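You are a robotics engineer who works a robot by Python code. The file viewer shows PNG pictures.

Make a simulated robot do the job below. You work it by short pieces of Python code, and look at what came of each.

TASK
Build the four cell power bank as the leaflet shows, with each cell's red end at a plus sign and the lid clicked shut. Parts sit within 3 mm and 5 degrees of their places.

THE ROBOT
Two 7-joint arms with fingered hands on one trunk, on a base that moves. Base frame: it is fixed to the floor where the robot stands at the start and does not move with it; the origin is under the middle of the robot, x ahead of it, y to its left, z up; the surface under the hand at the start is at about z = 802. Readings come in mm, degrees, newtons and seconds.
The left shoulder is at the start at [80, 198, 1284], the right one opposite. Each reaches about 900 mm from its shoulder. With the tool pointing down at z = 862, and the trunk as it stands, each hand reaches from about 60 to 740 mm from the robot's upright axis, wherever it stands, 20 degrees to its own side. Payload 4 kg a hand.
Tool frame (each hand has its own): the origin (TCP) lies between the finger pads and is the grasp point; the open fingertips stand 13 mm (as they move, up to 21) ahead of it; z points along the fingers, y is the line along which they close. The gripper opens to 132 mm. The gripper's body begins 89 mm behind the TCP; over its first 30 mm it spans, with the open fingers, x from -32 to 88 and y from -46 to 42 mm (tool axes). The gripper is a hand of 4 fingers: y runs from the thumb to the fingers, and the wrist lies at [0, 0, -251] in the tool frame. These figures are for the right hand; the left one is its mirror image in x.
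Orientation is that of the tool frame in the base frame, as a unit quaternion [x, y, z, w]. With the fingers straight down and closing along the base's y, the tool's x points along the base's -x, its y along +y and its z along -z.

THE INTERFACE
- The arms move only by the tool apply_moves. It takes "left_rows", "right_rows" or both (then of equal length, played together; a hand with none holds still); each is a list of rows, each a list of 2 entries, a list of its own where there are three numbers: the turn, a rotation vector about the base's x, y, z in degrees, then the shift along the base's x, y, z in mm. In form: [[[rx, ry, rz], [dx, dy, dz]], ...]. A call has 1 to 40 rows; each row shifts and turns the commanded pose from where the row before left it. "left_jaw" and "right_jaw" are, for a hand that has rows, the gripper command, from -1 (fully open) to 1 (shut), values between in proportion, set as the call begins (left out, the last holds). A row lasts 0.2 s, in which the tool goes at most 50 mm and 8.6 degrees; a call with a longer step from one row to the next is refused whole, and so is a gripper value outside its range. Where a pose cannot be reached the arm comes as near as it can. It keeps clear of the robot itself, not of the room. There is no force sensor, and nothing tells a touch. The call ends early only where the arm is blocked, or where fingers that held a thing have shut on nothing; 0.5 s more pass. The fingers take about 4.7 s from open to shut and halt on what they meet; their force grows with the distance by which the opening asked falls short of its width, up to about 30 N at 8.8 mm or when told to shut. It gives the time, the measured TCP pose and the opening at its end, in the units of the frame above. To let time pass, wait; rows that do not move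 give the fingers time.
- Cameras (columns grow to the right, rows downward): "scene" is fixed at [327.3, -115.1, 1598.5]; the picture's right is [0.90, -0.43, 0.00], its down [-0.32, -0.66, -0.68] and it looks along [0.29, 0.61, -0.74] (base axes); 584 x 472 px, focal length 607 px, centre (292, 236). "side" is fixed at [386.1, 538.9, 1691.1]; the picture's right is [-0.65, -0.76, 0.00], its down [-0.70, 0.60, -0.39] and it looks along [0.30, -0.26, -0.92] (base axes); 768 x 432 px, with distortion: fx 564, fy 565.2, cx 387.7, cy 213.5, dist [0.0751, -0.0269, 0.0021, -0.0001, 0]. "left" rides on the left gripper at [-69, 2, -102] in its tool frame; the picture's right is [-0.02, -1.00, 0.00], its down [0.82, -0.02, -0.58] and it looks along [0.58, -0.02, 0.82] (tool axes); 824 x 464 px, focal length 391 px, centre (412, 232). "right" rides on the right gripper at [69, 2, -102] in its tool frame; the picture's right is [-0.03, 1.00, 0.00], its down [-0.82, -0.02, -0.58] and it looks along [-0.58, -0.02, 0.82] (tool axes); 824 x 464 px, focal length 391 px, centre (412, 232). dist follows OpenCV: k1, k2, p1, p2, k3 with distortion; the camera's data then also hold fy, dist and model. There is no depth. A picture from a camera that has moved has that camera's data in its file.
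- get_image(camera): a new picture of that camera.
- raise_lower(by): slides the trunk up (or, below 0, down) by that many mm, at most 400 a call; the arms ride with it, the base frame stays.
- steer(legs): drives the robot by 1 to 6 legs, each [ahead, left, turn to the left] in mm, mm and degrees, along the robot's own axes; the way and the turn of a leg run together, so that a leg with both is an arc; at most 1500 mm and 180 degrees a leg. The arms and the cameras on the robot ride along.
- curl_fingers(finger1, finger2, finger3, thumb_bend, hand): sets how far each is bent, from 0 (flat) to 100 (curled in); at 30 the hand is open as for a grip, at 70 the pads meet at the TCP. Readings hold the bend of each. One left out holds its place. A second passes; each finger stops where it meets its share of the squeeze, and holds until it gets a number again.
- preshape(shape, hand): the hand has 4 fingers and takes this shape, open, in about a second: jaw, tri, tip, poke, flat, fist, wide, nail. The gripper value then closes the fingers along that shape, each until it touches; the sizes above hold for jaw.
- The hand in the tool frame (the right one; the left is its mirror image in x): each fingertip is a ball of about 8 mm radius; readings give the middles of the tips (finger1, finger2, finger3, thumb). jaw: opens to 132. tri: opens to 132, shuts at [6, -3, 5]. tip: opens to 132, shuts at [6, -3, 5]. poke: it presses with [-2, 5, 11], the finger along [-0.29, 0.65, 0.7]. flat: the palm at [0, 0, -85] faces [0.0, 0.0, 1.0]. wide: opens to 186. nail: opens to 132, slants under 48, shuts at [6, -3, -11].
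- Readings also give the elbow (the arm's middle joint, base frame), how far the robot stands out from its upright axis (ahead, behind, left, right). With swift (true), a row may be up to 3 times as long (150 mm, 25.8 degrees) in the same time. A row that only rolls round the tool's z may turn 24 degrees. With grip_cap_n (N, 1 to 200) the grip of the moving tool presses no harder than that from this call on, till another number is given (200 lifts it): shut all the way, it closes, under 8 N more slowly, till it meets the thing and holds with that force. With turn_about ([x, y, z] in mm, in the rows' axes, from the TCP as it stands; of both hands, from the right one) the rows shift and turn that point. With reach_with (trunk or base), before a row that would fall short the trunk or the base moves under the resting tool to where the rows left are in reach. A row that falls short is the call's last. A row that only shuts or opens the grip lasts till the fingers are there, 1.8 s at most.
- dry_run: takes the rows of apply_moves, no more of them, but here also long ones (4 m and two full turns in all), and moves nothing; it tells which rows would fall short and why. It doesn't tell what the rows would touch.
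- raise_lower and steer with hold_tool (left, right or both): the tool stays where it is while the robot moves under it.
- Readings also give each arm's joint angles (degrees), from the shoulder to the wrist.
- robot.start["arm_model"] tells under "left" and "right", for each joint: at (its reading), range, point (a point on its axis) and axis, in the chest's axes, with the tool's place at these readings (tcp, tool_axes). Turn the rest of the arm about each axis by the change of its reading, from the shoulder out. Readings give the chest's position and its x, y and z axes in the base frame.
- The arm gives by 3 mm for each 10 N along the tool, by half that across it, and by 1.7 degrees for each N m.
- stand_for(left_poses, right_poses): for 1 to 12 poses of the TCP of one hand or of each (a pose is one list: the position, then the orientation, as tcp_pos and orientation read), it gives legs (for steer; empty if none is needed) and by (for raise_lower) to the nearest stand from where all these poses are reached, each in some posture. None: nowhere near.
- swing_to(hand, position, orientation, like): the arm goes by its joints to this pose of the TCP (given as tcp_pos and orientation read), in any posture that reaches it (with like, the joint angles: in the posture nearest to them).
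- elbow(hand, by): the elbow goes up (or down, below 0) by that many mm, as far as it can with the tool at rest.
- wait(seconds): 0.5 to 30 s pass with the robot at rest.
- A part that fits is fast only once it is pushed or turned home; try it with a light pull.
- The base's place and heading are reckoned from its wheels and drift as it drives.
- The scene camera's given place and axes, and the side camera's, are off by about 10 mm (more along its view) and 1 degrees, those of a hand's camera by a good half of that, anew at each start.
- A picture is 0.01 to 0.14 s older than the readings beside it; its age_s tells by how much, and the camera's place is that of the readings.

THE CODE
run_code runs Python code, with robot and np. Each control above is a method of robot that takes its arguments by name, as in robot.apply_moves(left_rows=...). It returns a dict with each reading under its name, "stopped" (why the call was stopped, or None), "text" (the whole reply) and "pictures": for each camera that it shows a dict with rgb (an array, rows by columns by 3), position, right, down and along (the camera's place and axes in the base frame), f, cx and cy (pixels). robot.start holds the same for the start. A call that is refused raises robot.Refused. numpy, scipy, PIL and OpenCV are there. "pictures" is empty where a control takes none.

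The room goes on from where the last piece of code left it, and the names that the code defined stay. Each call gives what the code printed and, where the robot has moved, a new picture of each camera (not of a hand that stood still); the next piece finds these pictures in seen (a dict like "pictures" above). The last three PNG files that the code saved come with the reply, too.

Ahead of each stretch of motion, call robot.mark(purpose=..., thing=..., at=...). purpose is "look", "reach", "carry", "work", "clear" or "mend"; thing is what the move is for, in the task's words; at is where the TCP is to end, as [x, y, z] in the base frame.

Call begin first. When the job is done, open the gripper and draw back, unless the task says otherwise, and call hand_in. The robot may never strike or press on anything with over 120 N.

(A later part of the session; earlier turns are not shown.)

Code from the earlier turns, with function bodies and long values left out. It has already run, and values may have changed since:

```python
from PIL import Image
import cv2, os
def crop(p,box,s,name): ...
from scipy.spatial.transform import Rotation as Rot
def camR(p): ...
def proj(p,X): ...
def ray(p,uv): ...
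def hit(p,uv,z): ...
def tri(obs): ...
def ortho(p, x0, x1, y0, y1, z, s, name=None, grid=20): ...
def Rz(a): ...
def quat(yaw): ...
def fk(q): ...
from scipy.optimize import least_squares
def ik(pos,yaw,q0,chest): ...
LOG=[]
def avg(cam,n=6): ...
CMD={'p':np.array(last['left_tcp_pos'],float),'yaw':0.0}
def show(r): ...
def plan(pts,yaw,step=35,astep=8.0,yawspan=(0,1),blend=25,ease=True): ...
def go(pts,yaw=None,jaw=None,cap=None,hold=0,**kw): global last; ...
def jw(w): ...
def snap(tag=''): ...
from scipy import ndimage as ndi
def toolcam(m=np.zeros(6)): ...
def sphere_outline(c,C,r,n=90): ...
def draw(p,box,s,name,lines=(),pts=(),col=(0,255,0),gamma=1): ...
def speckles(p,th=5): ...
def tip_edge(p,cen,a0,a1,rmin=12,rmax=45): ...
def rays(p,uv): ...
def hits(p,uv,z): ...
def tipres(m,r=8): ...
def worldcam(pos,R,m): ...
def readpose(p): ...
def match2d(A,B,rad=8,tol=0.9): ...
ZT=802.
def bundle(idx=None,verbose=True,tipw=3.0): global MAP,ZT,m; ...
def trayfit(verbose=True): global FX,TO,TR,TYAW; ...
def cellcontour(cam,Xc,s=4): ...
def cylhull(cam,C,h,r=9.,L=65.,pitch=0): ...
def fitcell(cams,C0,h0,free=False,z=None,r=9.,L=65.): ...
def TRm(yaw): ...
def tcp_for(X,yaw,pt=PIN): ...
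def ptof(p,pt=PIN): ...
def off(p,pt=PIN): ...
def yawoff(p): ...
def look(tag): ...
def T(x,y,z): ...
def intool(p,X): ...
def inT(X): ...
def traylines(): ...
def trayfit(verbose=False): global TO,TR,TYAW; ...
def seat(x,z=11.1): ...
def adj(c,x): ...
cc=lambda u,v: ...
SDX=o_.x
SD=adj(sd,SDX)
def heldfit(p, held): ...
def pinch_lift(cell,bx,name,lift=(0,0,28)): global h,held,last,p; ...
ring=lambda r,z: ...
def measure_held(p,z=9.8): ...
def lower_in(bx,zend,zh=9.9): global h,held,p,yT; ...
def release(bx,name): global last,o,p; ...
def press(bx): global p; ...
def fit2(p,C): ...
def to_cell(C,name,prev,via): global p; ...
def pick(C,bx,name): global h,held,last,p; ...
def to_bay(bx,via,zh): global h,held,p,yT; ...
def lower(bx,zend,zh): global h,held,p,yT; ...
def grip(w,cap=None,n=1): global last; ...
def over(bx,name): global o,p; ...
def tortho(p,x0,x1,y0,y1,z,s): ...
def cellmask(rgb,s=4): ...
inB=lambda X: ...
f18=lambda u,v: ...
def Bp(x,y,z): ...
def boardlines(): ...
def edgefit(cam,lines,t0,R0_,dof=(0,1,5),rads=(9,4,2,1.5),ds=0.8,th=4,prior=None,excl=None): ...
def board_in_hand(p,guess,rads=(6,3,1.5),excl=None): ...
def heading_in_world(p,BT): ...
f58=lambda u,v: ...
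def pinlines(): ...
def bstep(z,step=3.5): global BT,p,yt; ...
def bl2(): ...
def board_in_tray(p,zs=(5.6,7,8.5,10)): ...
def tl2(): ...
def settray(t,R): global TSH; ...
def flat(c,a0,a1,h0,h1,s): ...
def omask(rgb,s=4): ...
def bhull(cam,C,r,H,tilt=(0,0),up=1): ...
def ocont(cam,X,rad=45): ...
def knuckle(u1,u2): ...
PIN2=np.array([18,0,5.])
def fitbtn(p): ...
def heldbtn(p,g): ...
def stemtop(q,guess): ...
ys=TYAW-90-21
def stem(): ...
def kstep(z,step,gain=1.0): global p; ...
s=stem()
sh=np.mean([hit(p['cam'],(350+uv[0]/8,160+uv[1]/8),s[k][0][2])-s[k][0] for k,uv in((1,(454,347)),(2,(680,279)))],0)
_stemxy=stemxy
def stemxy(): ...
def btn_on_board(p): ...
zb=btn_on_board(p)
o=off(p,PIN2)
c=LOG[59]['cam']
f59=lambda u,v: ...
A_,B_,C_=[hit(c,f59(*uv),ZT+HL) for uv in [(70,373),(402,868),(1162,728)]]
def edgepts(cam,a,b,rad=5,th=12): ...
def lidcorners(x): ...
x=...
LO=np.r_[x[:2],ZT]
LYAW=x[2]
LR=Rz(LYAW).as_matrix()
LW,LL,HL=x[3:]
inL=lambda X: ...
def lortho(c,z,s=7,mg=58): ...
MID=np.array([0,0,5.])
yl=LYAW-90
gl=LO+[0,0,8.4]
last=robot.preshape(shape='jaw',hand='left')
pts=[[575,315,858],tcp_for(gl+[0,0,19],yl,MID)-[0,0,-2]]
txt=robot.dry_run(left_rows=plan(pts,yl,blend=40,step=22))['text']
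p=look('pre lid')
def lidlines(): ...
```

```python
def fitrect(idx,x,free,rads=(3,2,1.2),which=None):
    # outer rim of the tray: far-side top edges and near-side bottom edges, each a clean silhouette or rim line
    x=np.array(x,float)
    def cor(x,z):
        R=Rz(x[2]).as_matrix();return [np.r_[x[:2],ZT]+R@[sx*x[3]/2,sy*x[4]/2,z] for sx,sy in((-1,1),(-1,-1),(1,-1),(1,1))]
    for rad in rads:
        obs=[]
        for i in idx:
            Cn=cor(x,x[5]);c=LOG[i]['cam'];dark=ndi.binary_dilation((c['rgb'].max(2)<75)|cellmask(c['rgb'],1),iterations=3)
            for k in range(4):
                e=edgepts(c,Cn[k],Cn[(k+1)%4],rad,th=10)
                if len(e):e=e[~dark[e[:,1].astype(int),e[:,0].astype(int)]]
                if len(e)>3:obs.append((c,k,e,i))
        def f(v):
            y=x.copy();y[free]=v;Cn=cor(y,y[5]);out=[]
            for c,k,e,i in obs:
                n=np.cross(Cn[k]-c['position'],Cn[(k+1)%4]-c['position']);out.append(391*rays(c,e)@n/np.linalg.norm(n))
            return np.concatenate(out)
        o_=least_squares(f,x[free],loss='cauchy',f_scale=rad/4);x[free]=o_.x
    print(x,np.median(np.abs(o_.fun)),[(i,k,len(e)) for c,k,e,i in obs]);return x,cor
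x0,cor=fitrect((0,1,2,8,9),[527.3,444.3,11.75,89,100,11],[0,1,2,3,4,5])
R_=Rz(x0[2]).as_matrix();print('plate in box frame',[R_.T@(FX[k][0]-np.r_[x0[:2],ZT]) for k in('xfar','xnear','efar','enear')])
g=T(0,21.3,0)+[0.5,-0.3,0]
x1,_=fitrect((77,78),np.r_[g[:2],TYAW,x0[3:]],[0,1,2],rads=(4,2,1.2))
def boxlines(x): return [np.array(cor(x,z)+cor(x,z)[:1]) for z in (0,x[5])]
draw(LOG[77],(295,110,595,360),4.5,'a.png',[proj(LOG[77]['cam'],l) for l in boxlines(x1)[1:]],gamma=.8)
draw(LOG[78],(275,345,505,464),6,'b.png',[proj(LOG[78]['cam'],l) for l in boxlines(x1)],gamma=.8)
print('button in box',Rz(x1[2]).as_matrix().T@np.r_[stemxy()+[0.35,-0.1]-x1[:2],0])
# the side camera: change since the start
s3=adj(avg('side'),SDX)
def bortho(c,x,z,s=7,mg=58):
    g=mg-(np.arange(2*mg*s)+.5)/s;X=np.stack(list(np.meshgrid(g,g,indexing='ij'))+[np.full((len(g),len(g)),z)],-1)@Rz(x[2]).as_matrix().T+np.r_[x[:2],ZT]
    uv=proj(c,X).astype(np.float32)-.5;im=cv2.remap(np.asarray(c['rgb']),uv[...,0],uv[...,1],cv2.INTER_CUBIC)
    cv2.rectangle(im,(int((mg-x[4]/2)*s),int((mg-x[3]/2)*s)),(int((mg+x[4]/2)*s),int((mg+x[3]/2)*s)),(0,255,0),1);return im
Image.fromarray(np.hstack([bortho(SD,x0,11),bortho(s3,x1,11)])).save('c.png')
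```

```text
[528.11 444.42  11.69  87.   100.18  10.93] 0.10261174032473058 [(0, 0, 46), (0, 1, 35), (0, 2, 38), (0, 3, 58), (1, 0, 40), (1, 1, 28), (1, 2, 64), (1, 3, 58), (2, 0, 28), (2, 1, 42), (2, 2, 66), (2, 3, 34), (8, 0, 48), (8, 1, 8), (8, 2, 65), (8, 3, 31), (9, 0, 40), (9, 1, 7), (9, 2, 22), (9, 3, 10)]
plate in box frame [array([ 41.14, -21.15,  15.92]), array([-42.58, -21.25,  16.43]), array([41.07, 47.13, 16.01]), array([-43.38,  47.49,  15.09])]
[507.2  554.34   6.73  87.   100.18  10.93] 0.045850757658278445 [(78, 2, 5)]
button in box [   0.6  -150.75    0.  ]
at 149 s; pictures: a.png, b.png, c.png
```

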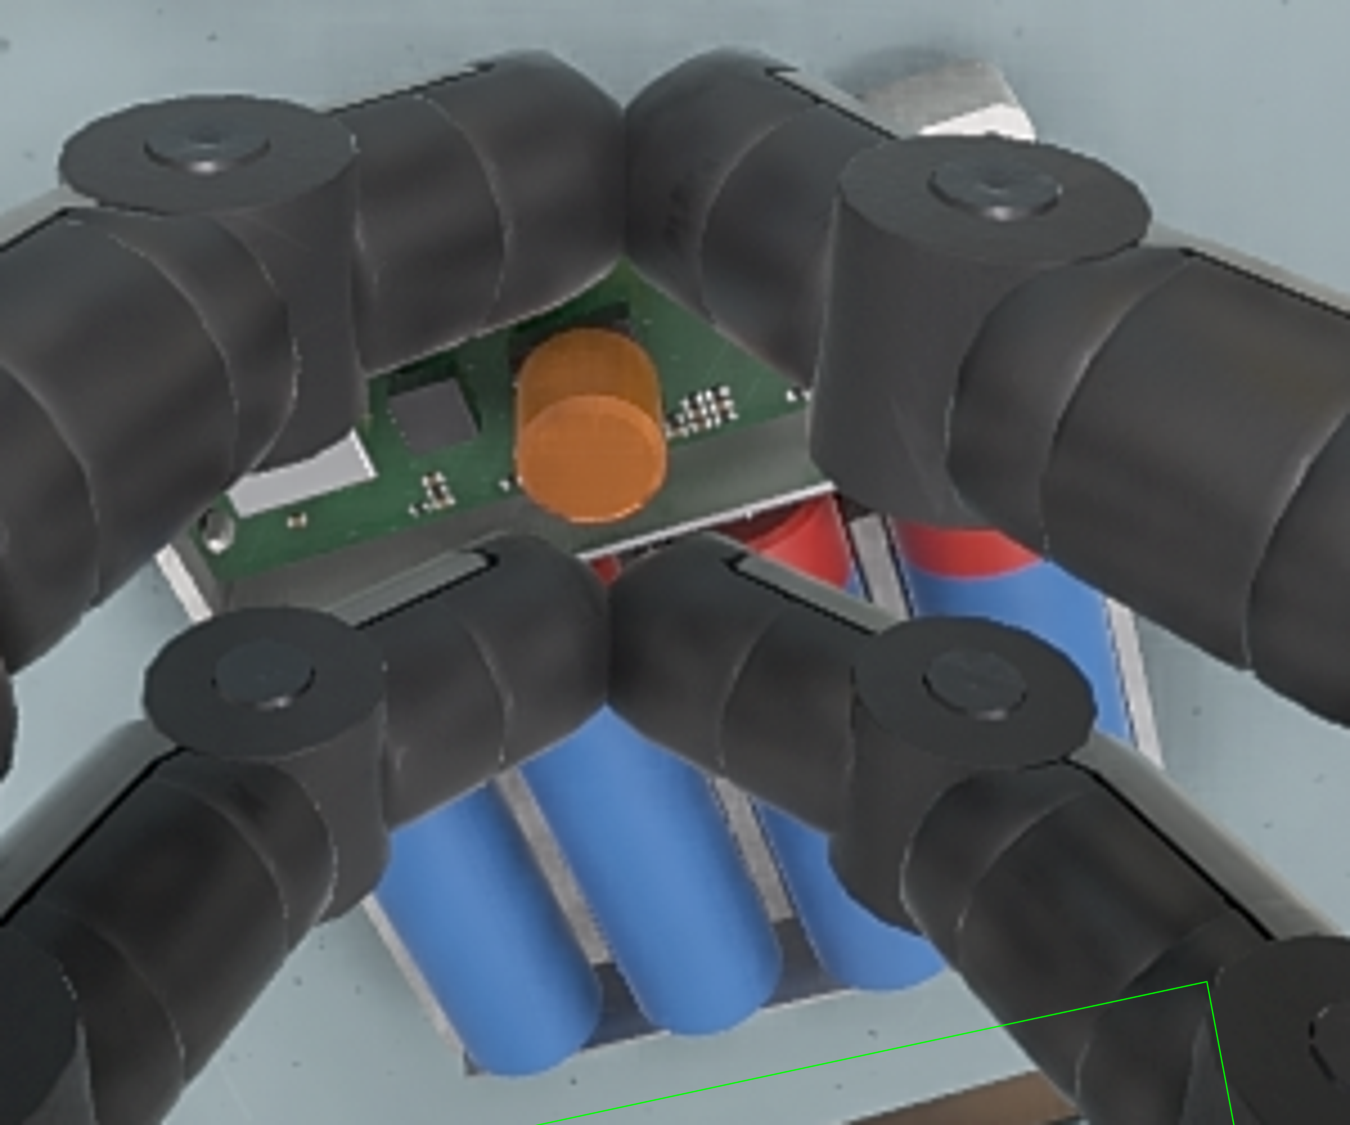

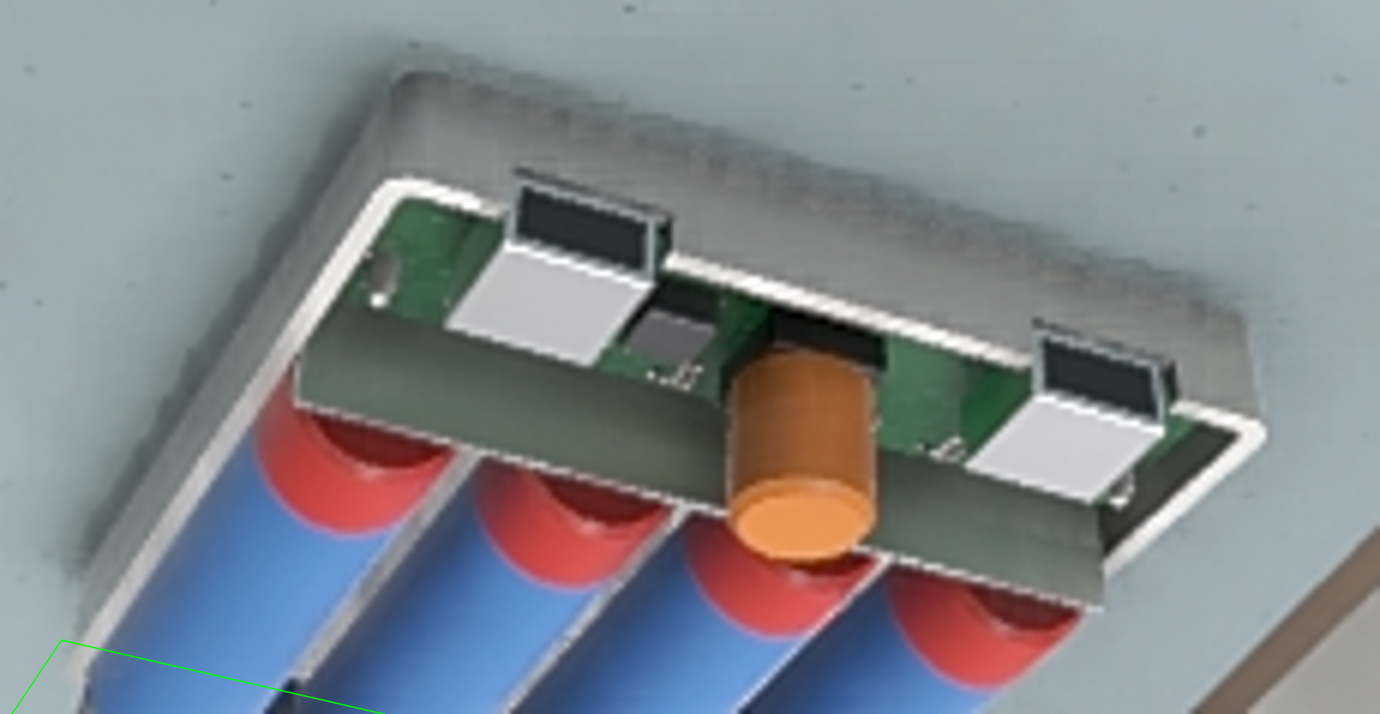

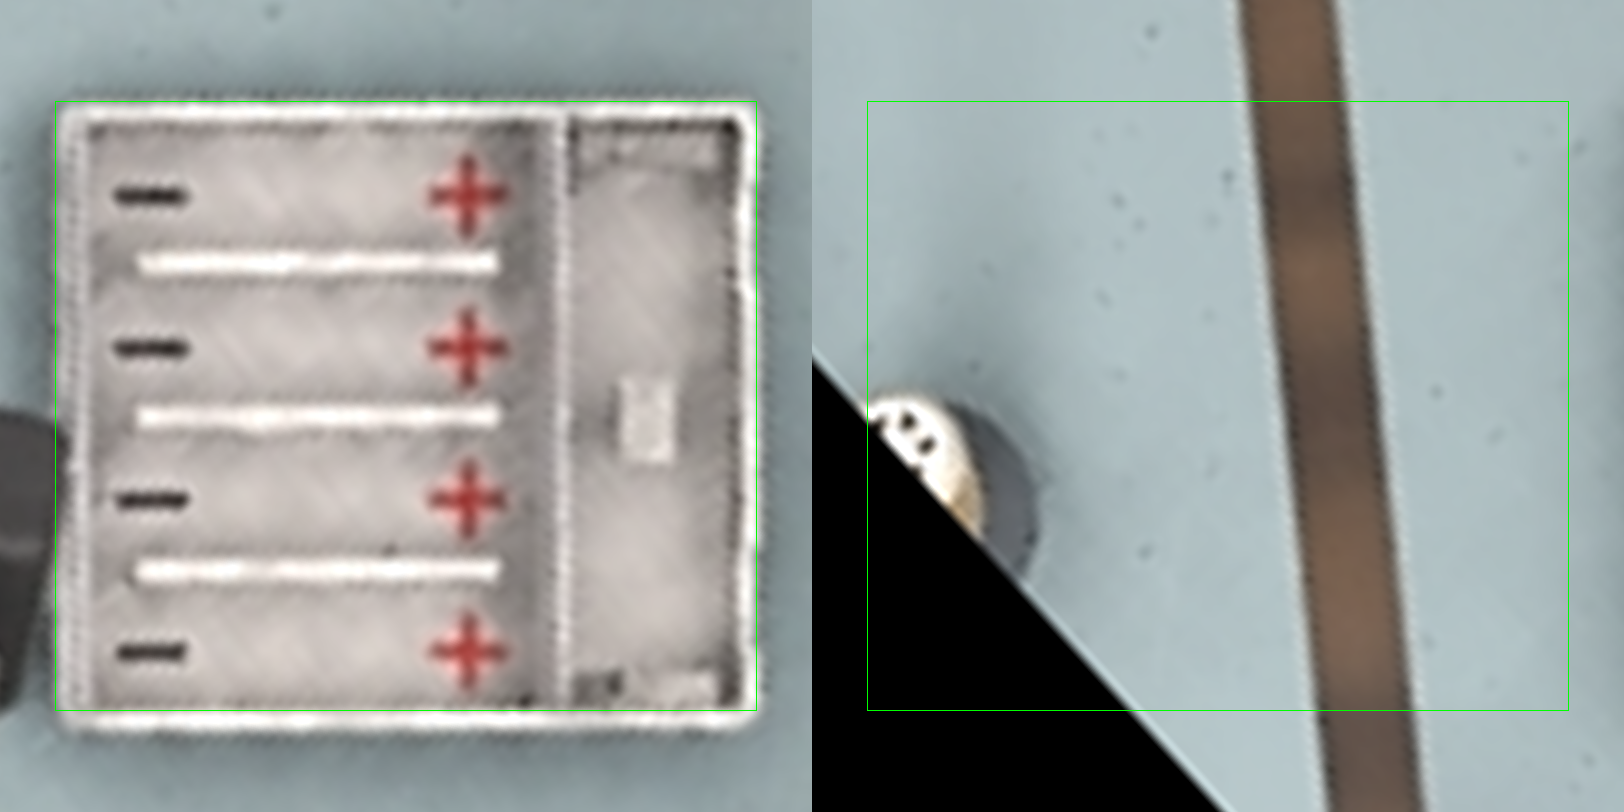

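```python
print(CMD, LO, LYAW, TO, TYAW, ZT)
from PIL import Image
Image.fromarray(p['rgb']).resize((1648,928),Image.LANCZOS).save('cur.png')
```

```text
{'p': array([598.44, 282.51, 836.12]), 'yaw': np.float64(-56.939520236428486)} [598.44 282.51 801.72] 33.060479763571514 [525.26 419.   801.72] 7.3529580272224555 801.7160581527571
at 149 s; pictures: cur.png
```

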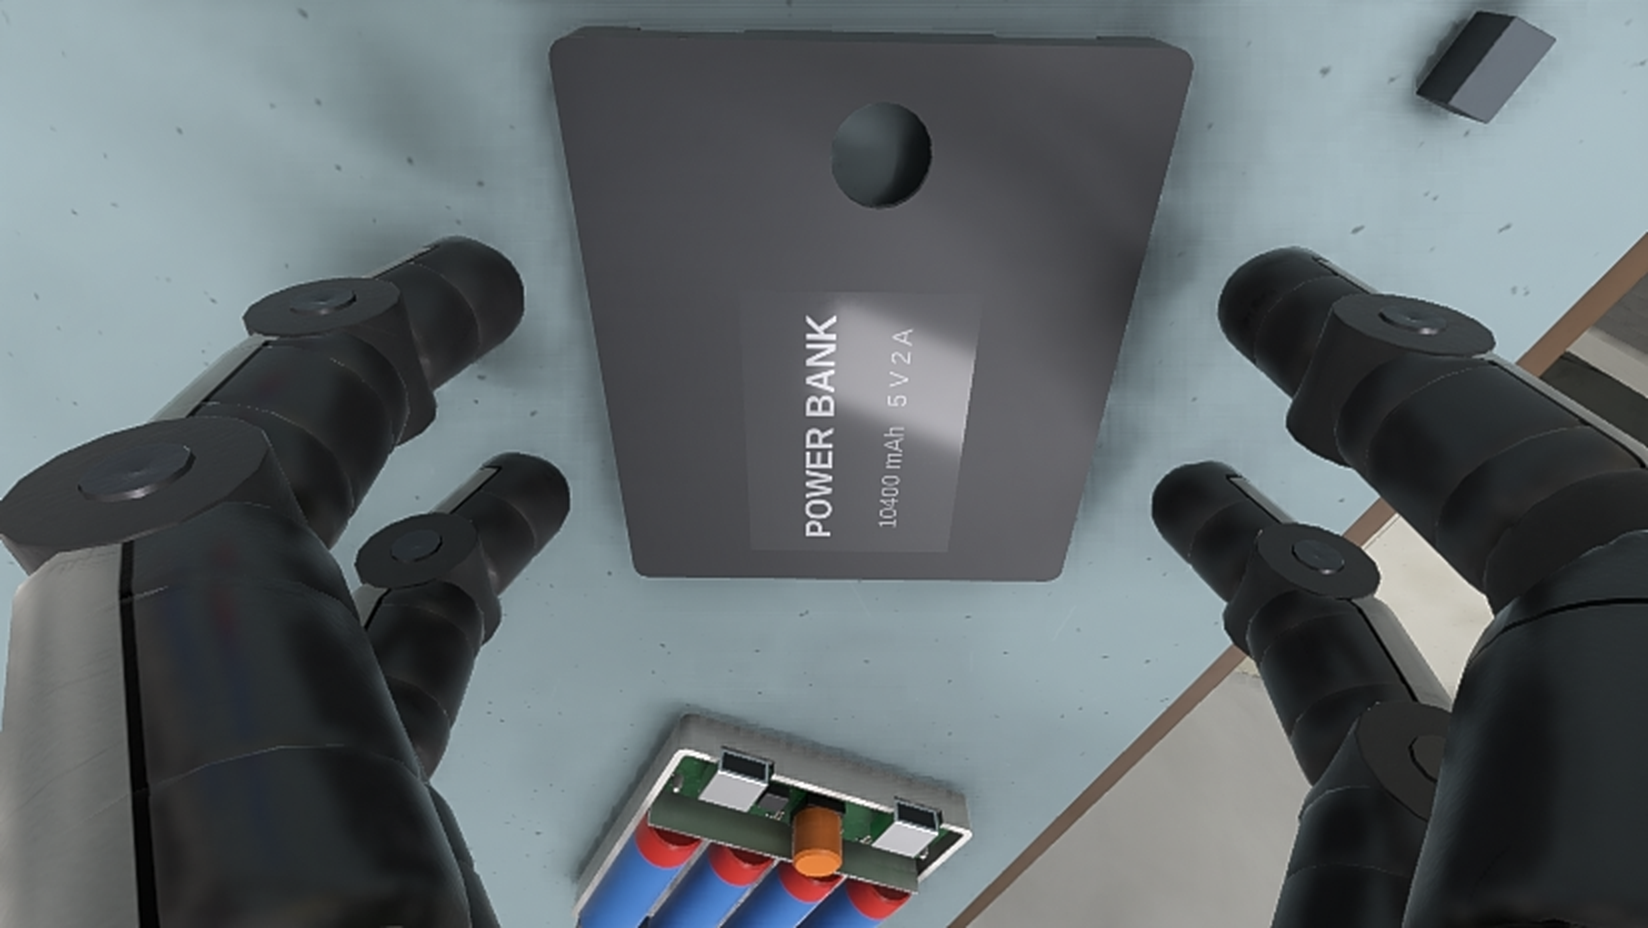

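```python
c78=LOG[78]['cam'];c77=LOG[77]['cam']
def H(c,org,s,uv,z): return inT(hit(c,np.array(org)+np.array(uv)/s,ZT+z))
for n,uv,z in (('plate far',(297,400),16),('plate near',(1101,609),16),('pin far',(380,299),10),('pin near',(1122,496),10),('button',(801,525),23.3)):
    print(78,n,H(c78,(275,345),6,uv,z))
for n,uv,z in (('pin far',(215,544),10),('button',(592,464),23.3),('endplate far',(469,1075),16)):
    print(77,n,H(c77,(295,110),4.5,uv,z))
print(stemxy(), inT(np.r_[stemxy()[:2],ZT]))
def boxl(c,yaw,z,w=44.5,l=50):
    R=Rot.from_euler('z',yaw,degrees=True).as_matrix()
    return np.array([(-w,l,z),(-w,-l,z),(w,-l,z),(w,l,z),(-w,l,z)])@R.T+np.r_[c[:2],ZT]
BC=np.array([523.0,439.8]);BY=7.4
def dens(l,n=20): return np.concatenate([np.linspace(a,b,n) for a,b in zip(l[:-1],l[1:])])
draw(LOG[78],(275,345,505,464),6,'a.png',[proj(c78,dens(boxl(BC,BY,z))) for z in (0,11)])
draw(LOG[77],(295,110,615,380),4.5,'b.png',[proj(c77,dens(boxl(BC,BY,z))) for z in (0,11)]);
```

```text
78 plate far [41.65 -0.82 16.  ]
78 plate near [-41.6   -0.55  16.  ]
78 pin far [37.98 -9.44 10.  ]
78 pin near [-38.92 -10.26  10.  ]
78 button [ -1.89 -14.2   23.3 ]
77 pin far [38.55 -9.9  10.  ]
77 button [ -1.8  -14.44  23.3 ]
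77 endplate far [41.42 67.66 16.  ]
[525.1 404.8] [ -1.97 -14.07  -0.  ]
at 149 s; pictures: a.png, b.png
```

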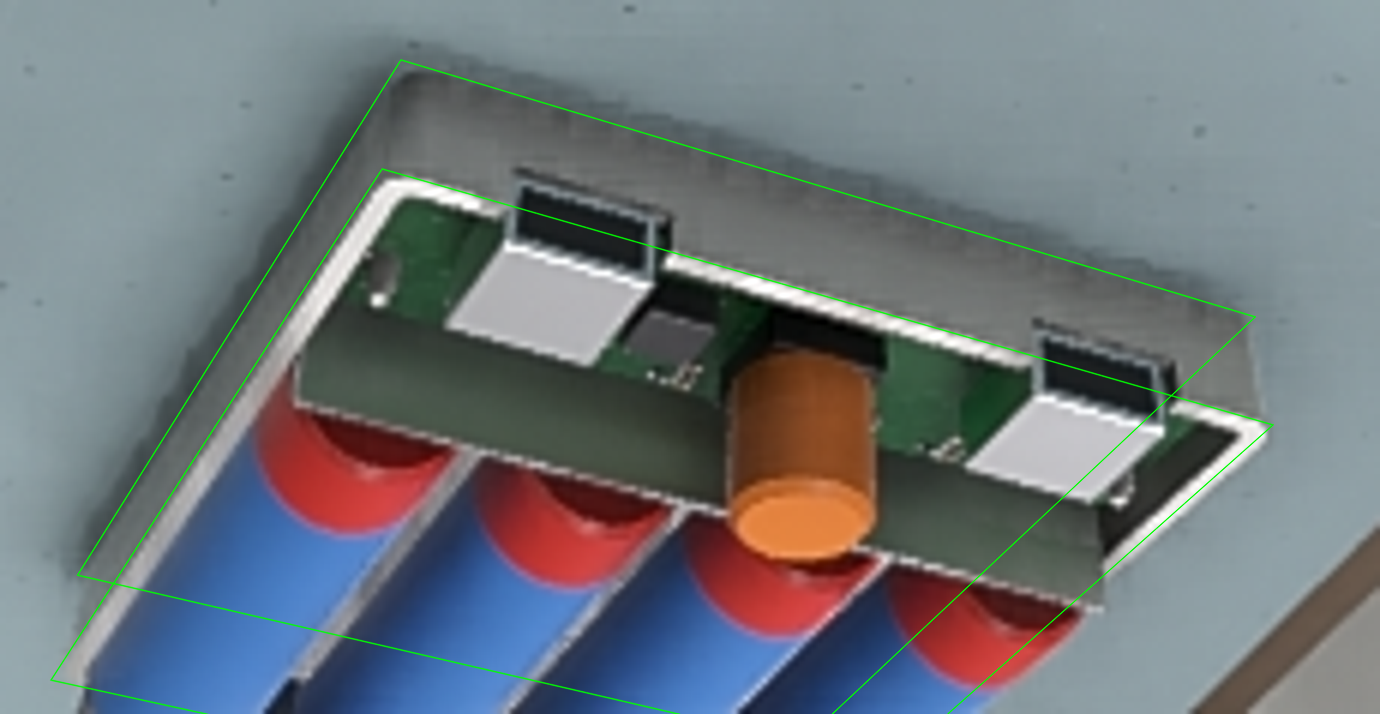

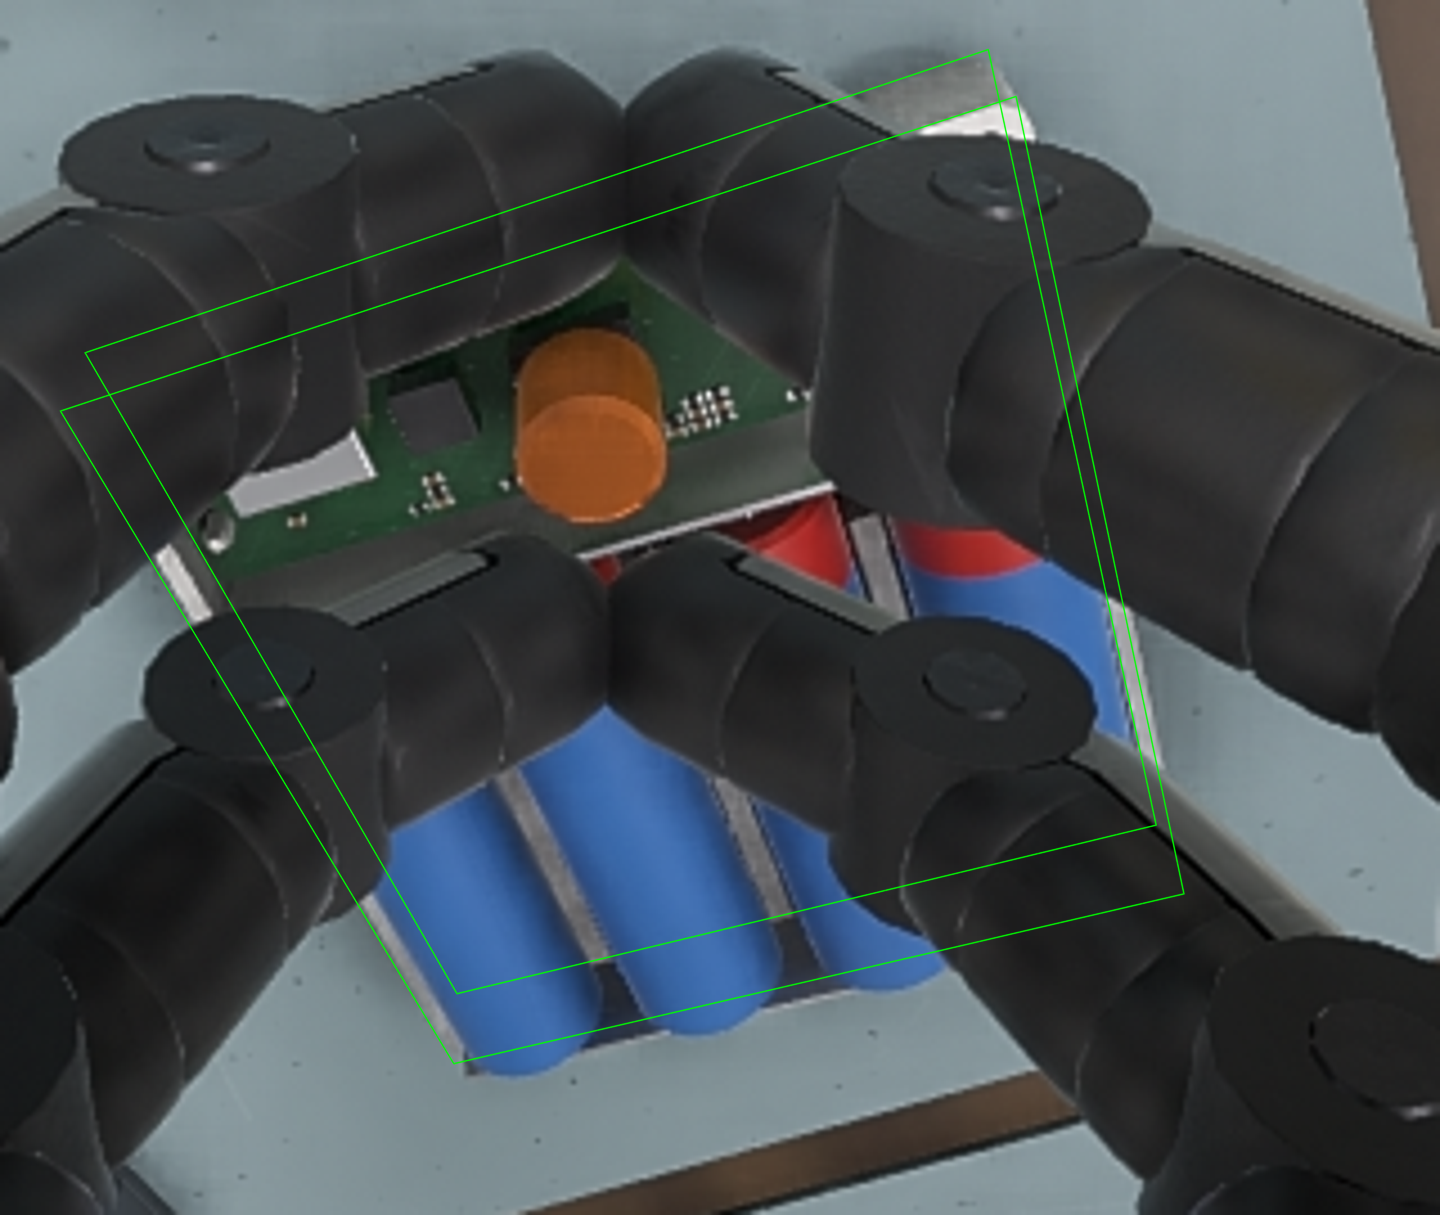

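```python
BC=T(0,20.75,0)[:2];BY=7.35;print(BC)
gl=LO+[0,0,8.5]
tg=tcp_for(gl,yl,MID)-off(p,MID);print(tg,CMD)
robot.mark(purpose='reach',thing='lid',at=[float(v) for v in tg])
go(tg,step=8)
grip(80,cap=9,n=3)
p=look('lid gripped')
print(inL(ptof(p,MID)))
draw(p,(200,0,680,330),3,'a.png',[proj(p['cam'],dens(l@LR.T+LO)) for l in lidlines()]);
```

```text
[522.6  439.58]
[598.79 283.62 817.54] {'p': array([598.44, 282.51, 836.12]), 'yaw': np.float64(-56.939520236428486)}
t 150.0 stop None tcp [599.4 283.1 816.3] cmd [598.79 283.62 817.54] yaw -56.97 (-56.94) tilt [-0.05 -0.1 ] w 99.0 jaw
  tips [[-18.1, 58.0, 4.9], [17.5, 57.9, 4.6], [18.6, -58.7, 4.9], [-18.7, -57.5, 5.1]] bend [40.0, 40.0, 40.0, 40.0] q [13.2, -34.8, 87.7, 40.2, 37.6, -113.8, 57.2] chest [164.0, 0.8, 1298.1]
t 151.6 stop None tcp [599.2 283.3 816.6] cmd [598.79 283.62 817.54] yaw -56.97 (-56.94) tilt [ 0.15 -0.21] w 83.1 jaw
  tips [[-18.4, 48.1, 4.5], [17.5, 48.3, 5.4], [17.2, -51.6, 4.5], [-18.8, -51.1, 5.5]] bend [45.0, 45.0, 44.0, 45.0] q [13.3, -35.0, 87.7, 40.4, 37.6, -113.7, 57.1] chest [163.8, 0.6, 1298.1]
pic 79 lid gripped
m [ 5.01  5.54  2.93 -0.11  0.1   0.57] +- [0.1  0.1  0.33 0.01 0.01 0.04] ZT 801.7134001487552 0.3496419051226319 med px 0.041750007190899 tip 0.6234928983383943
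d [-0.44  0.21 -0.37  0.02  0.01  0.01] off [-0.07 -0.51 -1.47] rot [-0.15 -0.06  0.  ] 8.9s
[0.56 0.35 9.3 ]
at 152 s; pictures: scene, left, side, a.png
```

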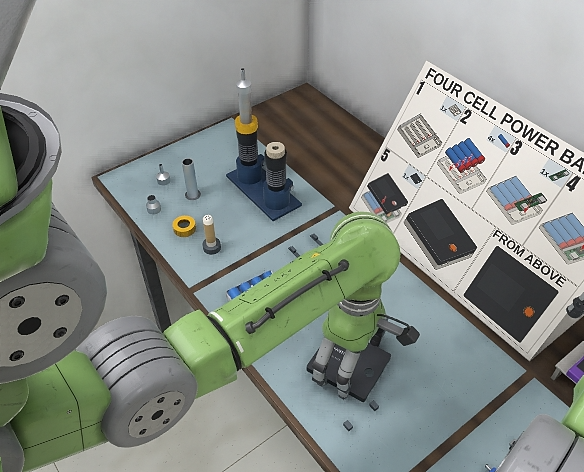

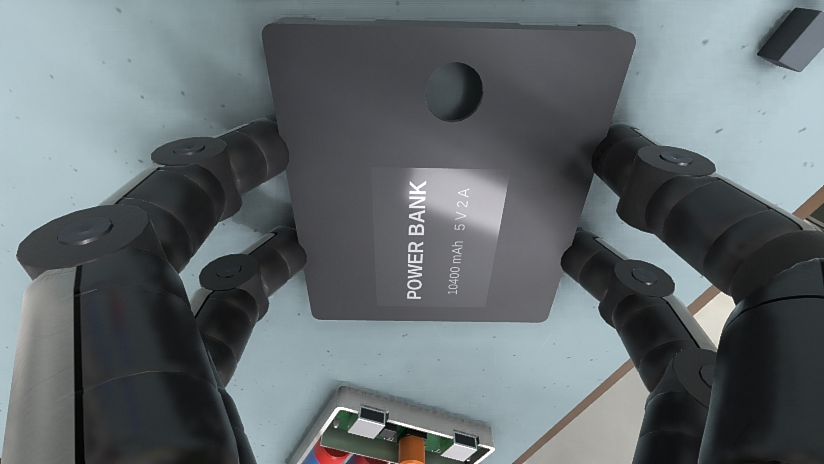

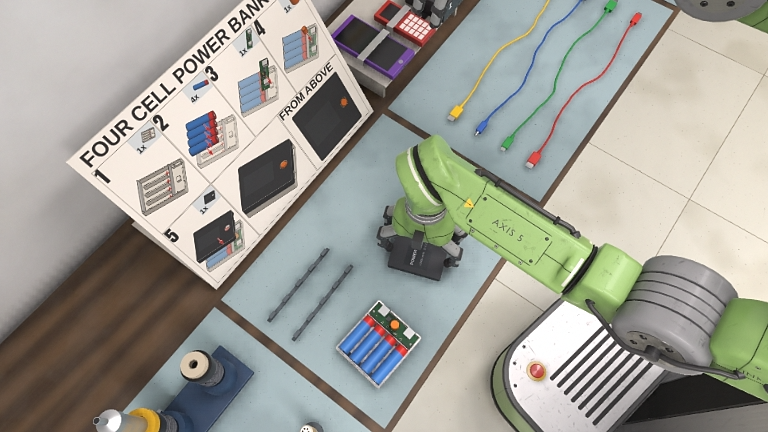

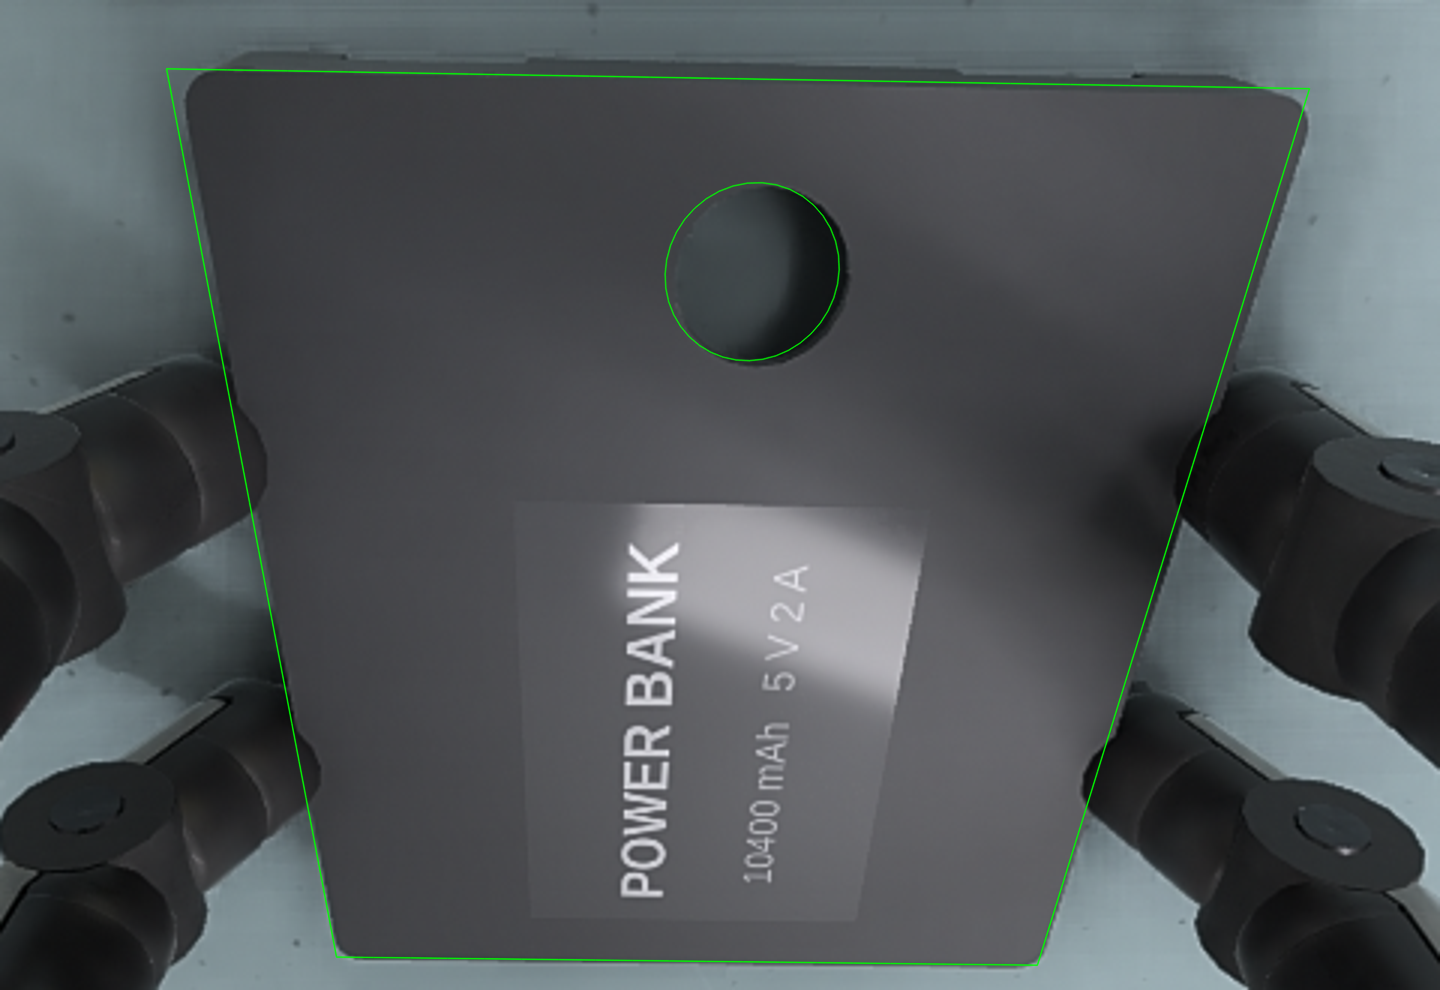

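```python
print(p.keys())
print(last['text'])
for i,q in enumerate(LOG):
    if 'tips' in q:
        t=np.array(q['tips']);print(i,q.get('tag'),(t[0,1]-t[3,1]-16).round(1),(t[1,1]-t[2,1]-16).round(1))
crop(p,(220,100,340,300),5,'a.png');crop(p,(530,100,650,300),5,'b.png')
a=np.hstack([np.array(Image.open('a.png')),np.array(Image.open('b.png'))]);Image.fromarray((255*(a/255.)**0.55).astype(np.uint8)).save('a.png')
```

```text
dict_keys(['position', 'right', 'down', 'along', 'f', 'cx', 'cy', 'age_s', 'rgb', 'tag', 'tcp', 'q', 'tips', 'cmd', 'yaw', 'sp', 'd', 'pose', 'cam'])
t: 151.6
left_tcp_pos: [599.2, 283.3, 816.6]
left_orientation: [0.477, 0.879, -0.001, 0.002]
left_width: 83.1
left_shape: jaw
left_bend: [45.0, 45.0, 44.0, 45.0]
left_fingertips: [[-18.4, 48.1, 4.5], [17.5, 48.3, 5.4], [17.2, -51.6, 4.5], [-18.8, -51.1, 5.5]]
left_joint angles: [13.3, -35.0, 87.7, 40.4, 37.6, -113.7, 57.1]
left_elbow: [297.2, 213.3, 1090.1]
right_tcp_pos: [796.1, 37.5, 1060.3]
right_orientation: [-0.002, 1.0, 0.0, -0.001]
right_width: 132.2
right_shape: jaw
right_bend: [30.0, 30.0, 30.0, 30.0]
right_fingertips: [[17.8, 74.0, 5.5], [-17.8, 73.6, 5.0], [-18.6, -74.2, 4.9], [18.2, -74.1, 4.3]]
right_joint angles: [-22.8, 53.8, 30.0, 30.9, 115.5, 153.1, 48.3]
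right_elbow: [524.8, -77.1, 1219.1]
left joints allow a turn about the tool's z of: [250.0, -110.0]
trunk travel left (down, up): [-708.0, 132.0]
robot x, y, heading: [158.7, 3.3, 0.3]
stands out: [696.0, 275.0, 345.0, 286.0]
chest position: [163.8, 0.6, 1298.1]
chest axes: [[1.0, 0.0027, -0.0025], [-0.0027, 1.0, -0.0008], [0.0025, 0.0008, 1.0]]
0 after drive 131.6 131.4
1 tray on the way 81.9 82.0
2 rails 81.9 82.0
3 above cell A 81.9 82.0
4 pre A 75.9 76.6
5 at A 75.9 76.6
6 grip A 60.0 76.6
7 lift A 59.8 76.6
8 over bay1 59.8 76.6
9 bay1 mouth 59.8 76.6
10 bay1 in 59.8 76.6
11 bay1 released 70.7 76.6
12 over cell1 34.2 34.2
13 press cell1 34.1 34.2
14 press cell1 b 35.4 34.2
15 cell1 seated 33.7 34.2
16 pre B 73.1 71.5
17 near B 70.7 68.2
18 at B 70.7 69.2
19 grip second cell 59.7 69.2
20 lift second cell 60.2 69.2
21 over bay 60.3 69.2
22 over bay2 60.3 69.2
23 mouth 59.1 69.2
24 in 60.0 69.2
25 released 72.5 69.2
26 over cell 34.2 34.1
27 press cell 33.0 34.1
28 pre third cell 76.3 77.8
29 at third cell 76.3 77.8
30 grip third cell 60.0 77.8
31 lift third cell 60.5 77.8
32 over bay 60.5 77.8
33 in 60.5 77.8
34 released 74.7 77.8
35 after elbow 73.7 77.8
36 trunk up 73.7 77.8
37 over cell3 34.2 33.7
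38 press cell 13.8 7.0
39 press cell3 b 31.7 33.6
40 three seated 36.1 33.6
41 pre fourth 76.6 76.3
42 at fourth cell 76.6 76.3
43 grip fourth cell 60.3 76.3
44 lift fourth cell 61.6 76.3
45 over bay4 61.6 76.3
46 mouth4 61.6 76.3
47 in4 60.4 76.3
48 released 76.9 76.3
49 over cell4 35.0 32.0
50 press cell 34.2 32.1
51 pre board 75.3 74.9
52 at board 75.3 74.9
53 grip board 61.9 74.9
54 lift board 54.9 74.9
55 at board 2 69.5 70.1
56 grip board 2 64.7 54.3
57 lift board 2 63.6 52.5
58 over pocket 63.1 55.7
59 board 12 62.3 50.5
60 board on pins 63.5 55.1
61 board released 72.0 72.1
62 over usb 39.4 39.8
63 press board 39.3 39.8
64 board done 40.2 39.8
65 pre button 21.4 21.6
66 at button 21.4 21.6
67 at button b 22.6 22.8
68 grip button 0.9 9.7
69 lift button 0.9 9.9
70 over stem 0.9 9.9
71 button 16.3 0.9 9.9
72 button 11.2 0.9 8.8
73 button released 16.8 17.6
74 over button 16.8 17.6
75 shut over button -3.2 -3.6
76 press button -2.5 -4.0
77 button done -1.2 -3.6
78 pre lid 99.5 100.6
79 lid gripped 83.2 83.9
at 152 s; pictures: b.png, a.png
```

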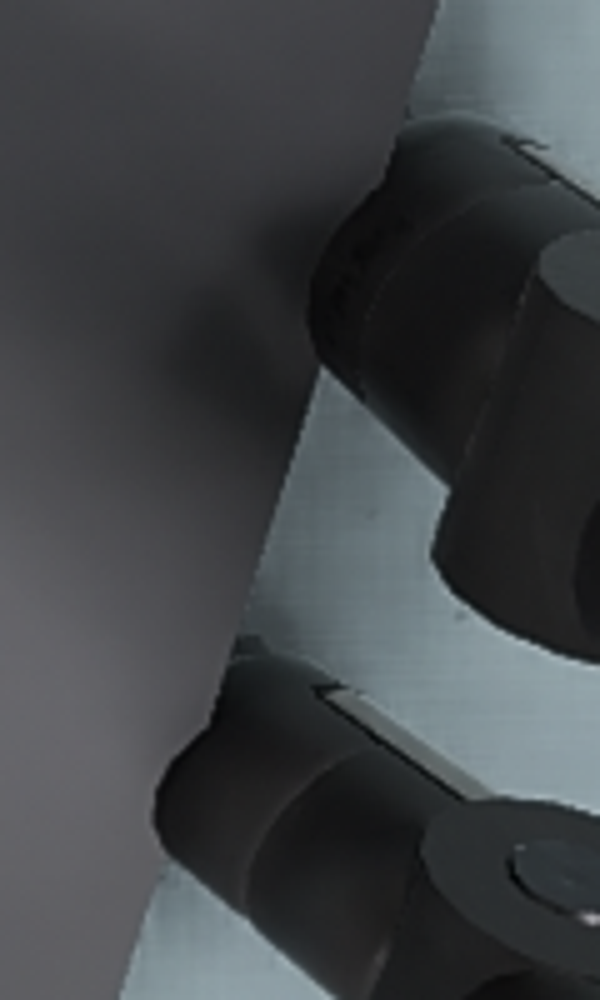

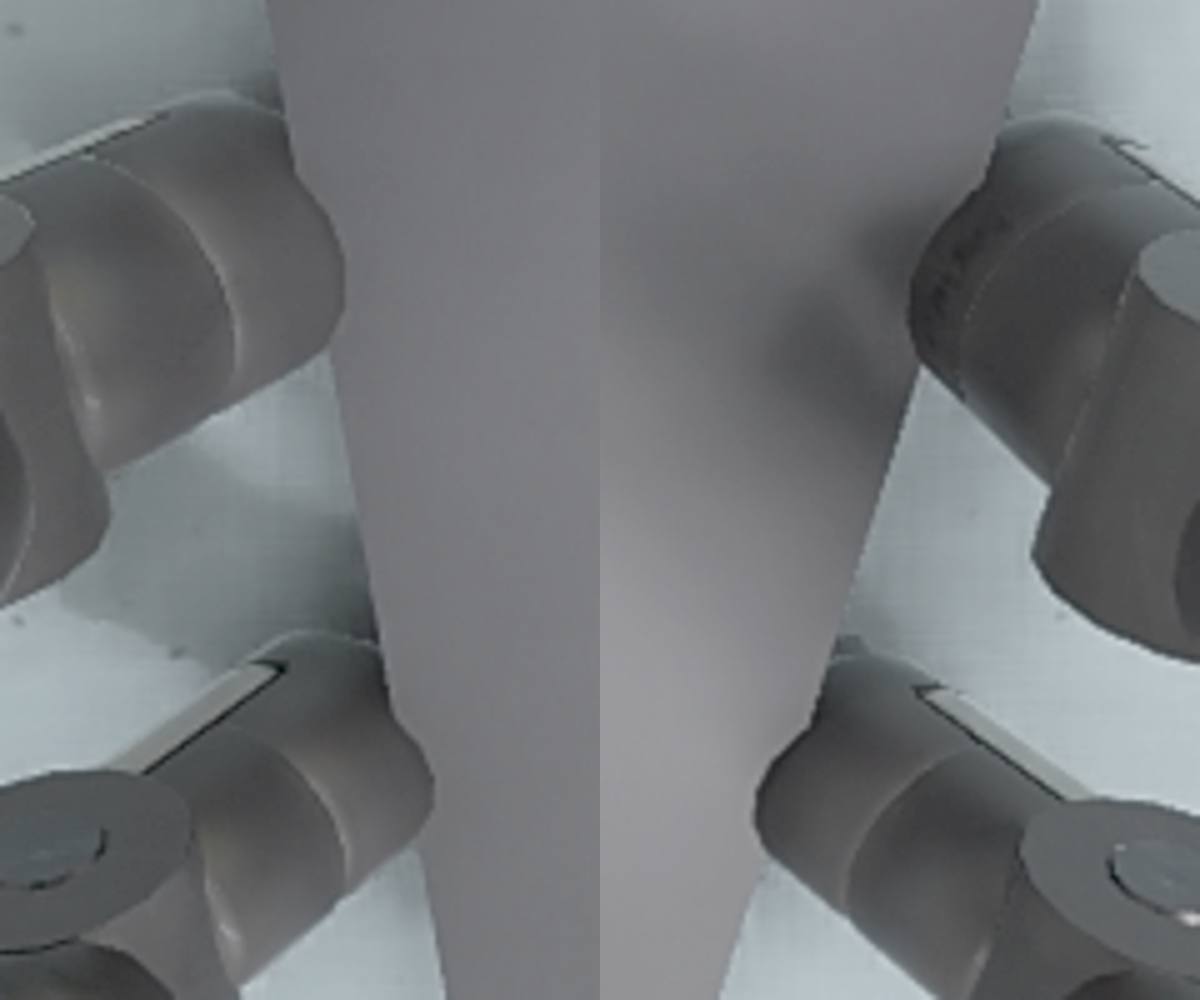

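```python
t_,R_=edgefit(p['cam'],lidlines(),LO.copy(),LR,dof=(0,1,2,3,4,5),rads=(6,3,2,1.5))
print(inL(t_))
LT0=(intool(p,t_),p['pose'][1].T@R_)
tg=CMD['p']+[0,0,34]
robot.mark(purpose='carry',thing='lid',at=[float(BC[0]),float(BC[1]),float(CMD['p'][2]+11)])
go(tg,step=9)
p=look('lid lifted')
t_,R_=edgefit(p['cam'],lidlines(),p['pose'][0]+p['pose'][1]@LT0[0],p['pose'][1]@LT0[1],dof=(0,1,2,3,4,5),rads=(6,3,2,1.5))
LT=(intool(p,t_),p['pose'][1].T@R_)
print(LT0[0],LT[0],inL(t_),Rot.from_matrix(LR.T@R_).as_rotvec(degrees=True))
draw(p,(200,0,680,464),2.5,'a.png',[proj(p['cam'],dens(l@R_.T+t_)) for l in lidlines()]+[proj(p['cam'],dens(boxl(BC,BY,z))) for z in (11,)]);
```

```text
edgefit [-0.65 -0.56  0.5   0.57 -0.23 -0.32] n 347 / 503 med 0.2
[-0.65 -0.56  0.5 ]
t 153.3 stop None tcp [598.3 282.9 850.4] cmd [598.79 283.62 851.54] yaw -56.97 (-56.94) tilt [ 0.05 -0.16] w 83.0 jaw
  tips [[-18.4, 48.1, 4.5], [17.5, 48.3, 5.4], [17.2, -51.6, 4.5], [-18.8, -51.1, 5.5]] bend [45.0, 45.0, 44.0, 45.0] q [13.1, -37.2, 93.7, 40.3, 40.7, -119.4, 60.3] chest [164.1, 0.8, 1298.1]
pic 80 lid lifted
m [ 5.    5.55  2.93 -0.11  0.1   0.57] +- [0.1  0.1  0.33 0.01 0.01 0.04] ZT 801.7071147483798 0.34904871462940373 med px 0.04187944155656537 tip 0.6255196182630941
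d [ 0.64  0.34  0.25 -0.01  0.04 -0.01] off [-0.01 -1.23 -1.38] rot [-0.18  0.03 -0.02] 8.2s
edgefit [ 0.09 -0.1  -0.05  0.73 -0.45 -0.38] n 378 / 503 med 0.23
[-0.88 -1.2  13.8 ] [-0.99 -1.11 13.86] [-0.9  -1.3  34.54] [ 1.32 -0.58 -0.73]
at 153 s; pictures: scene, left, side, a.png
```

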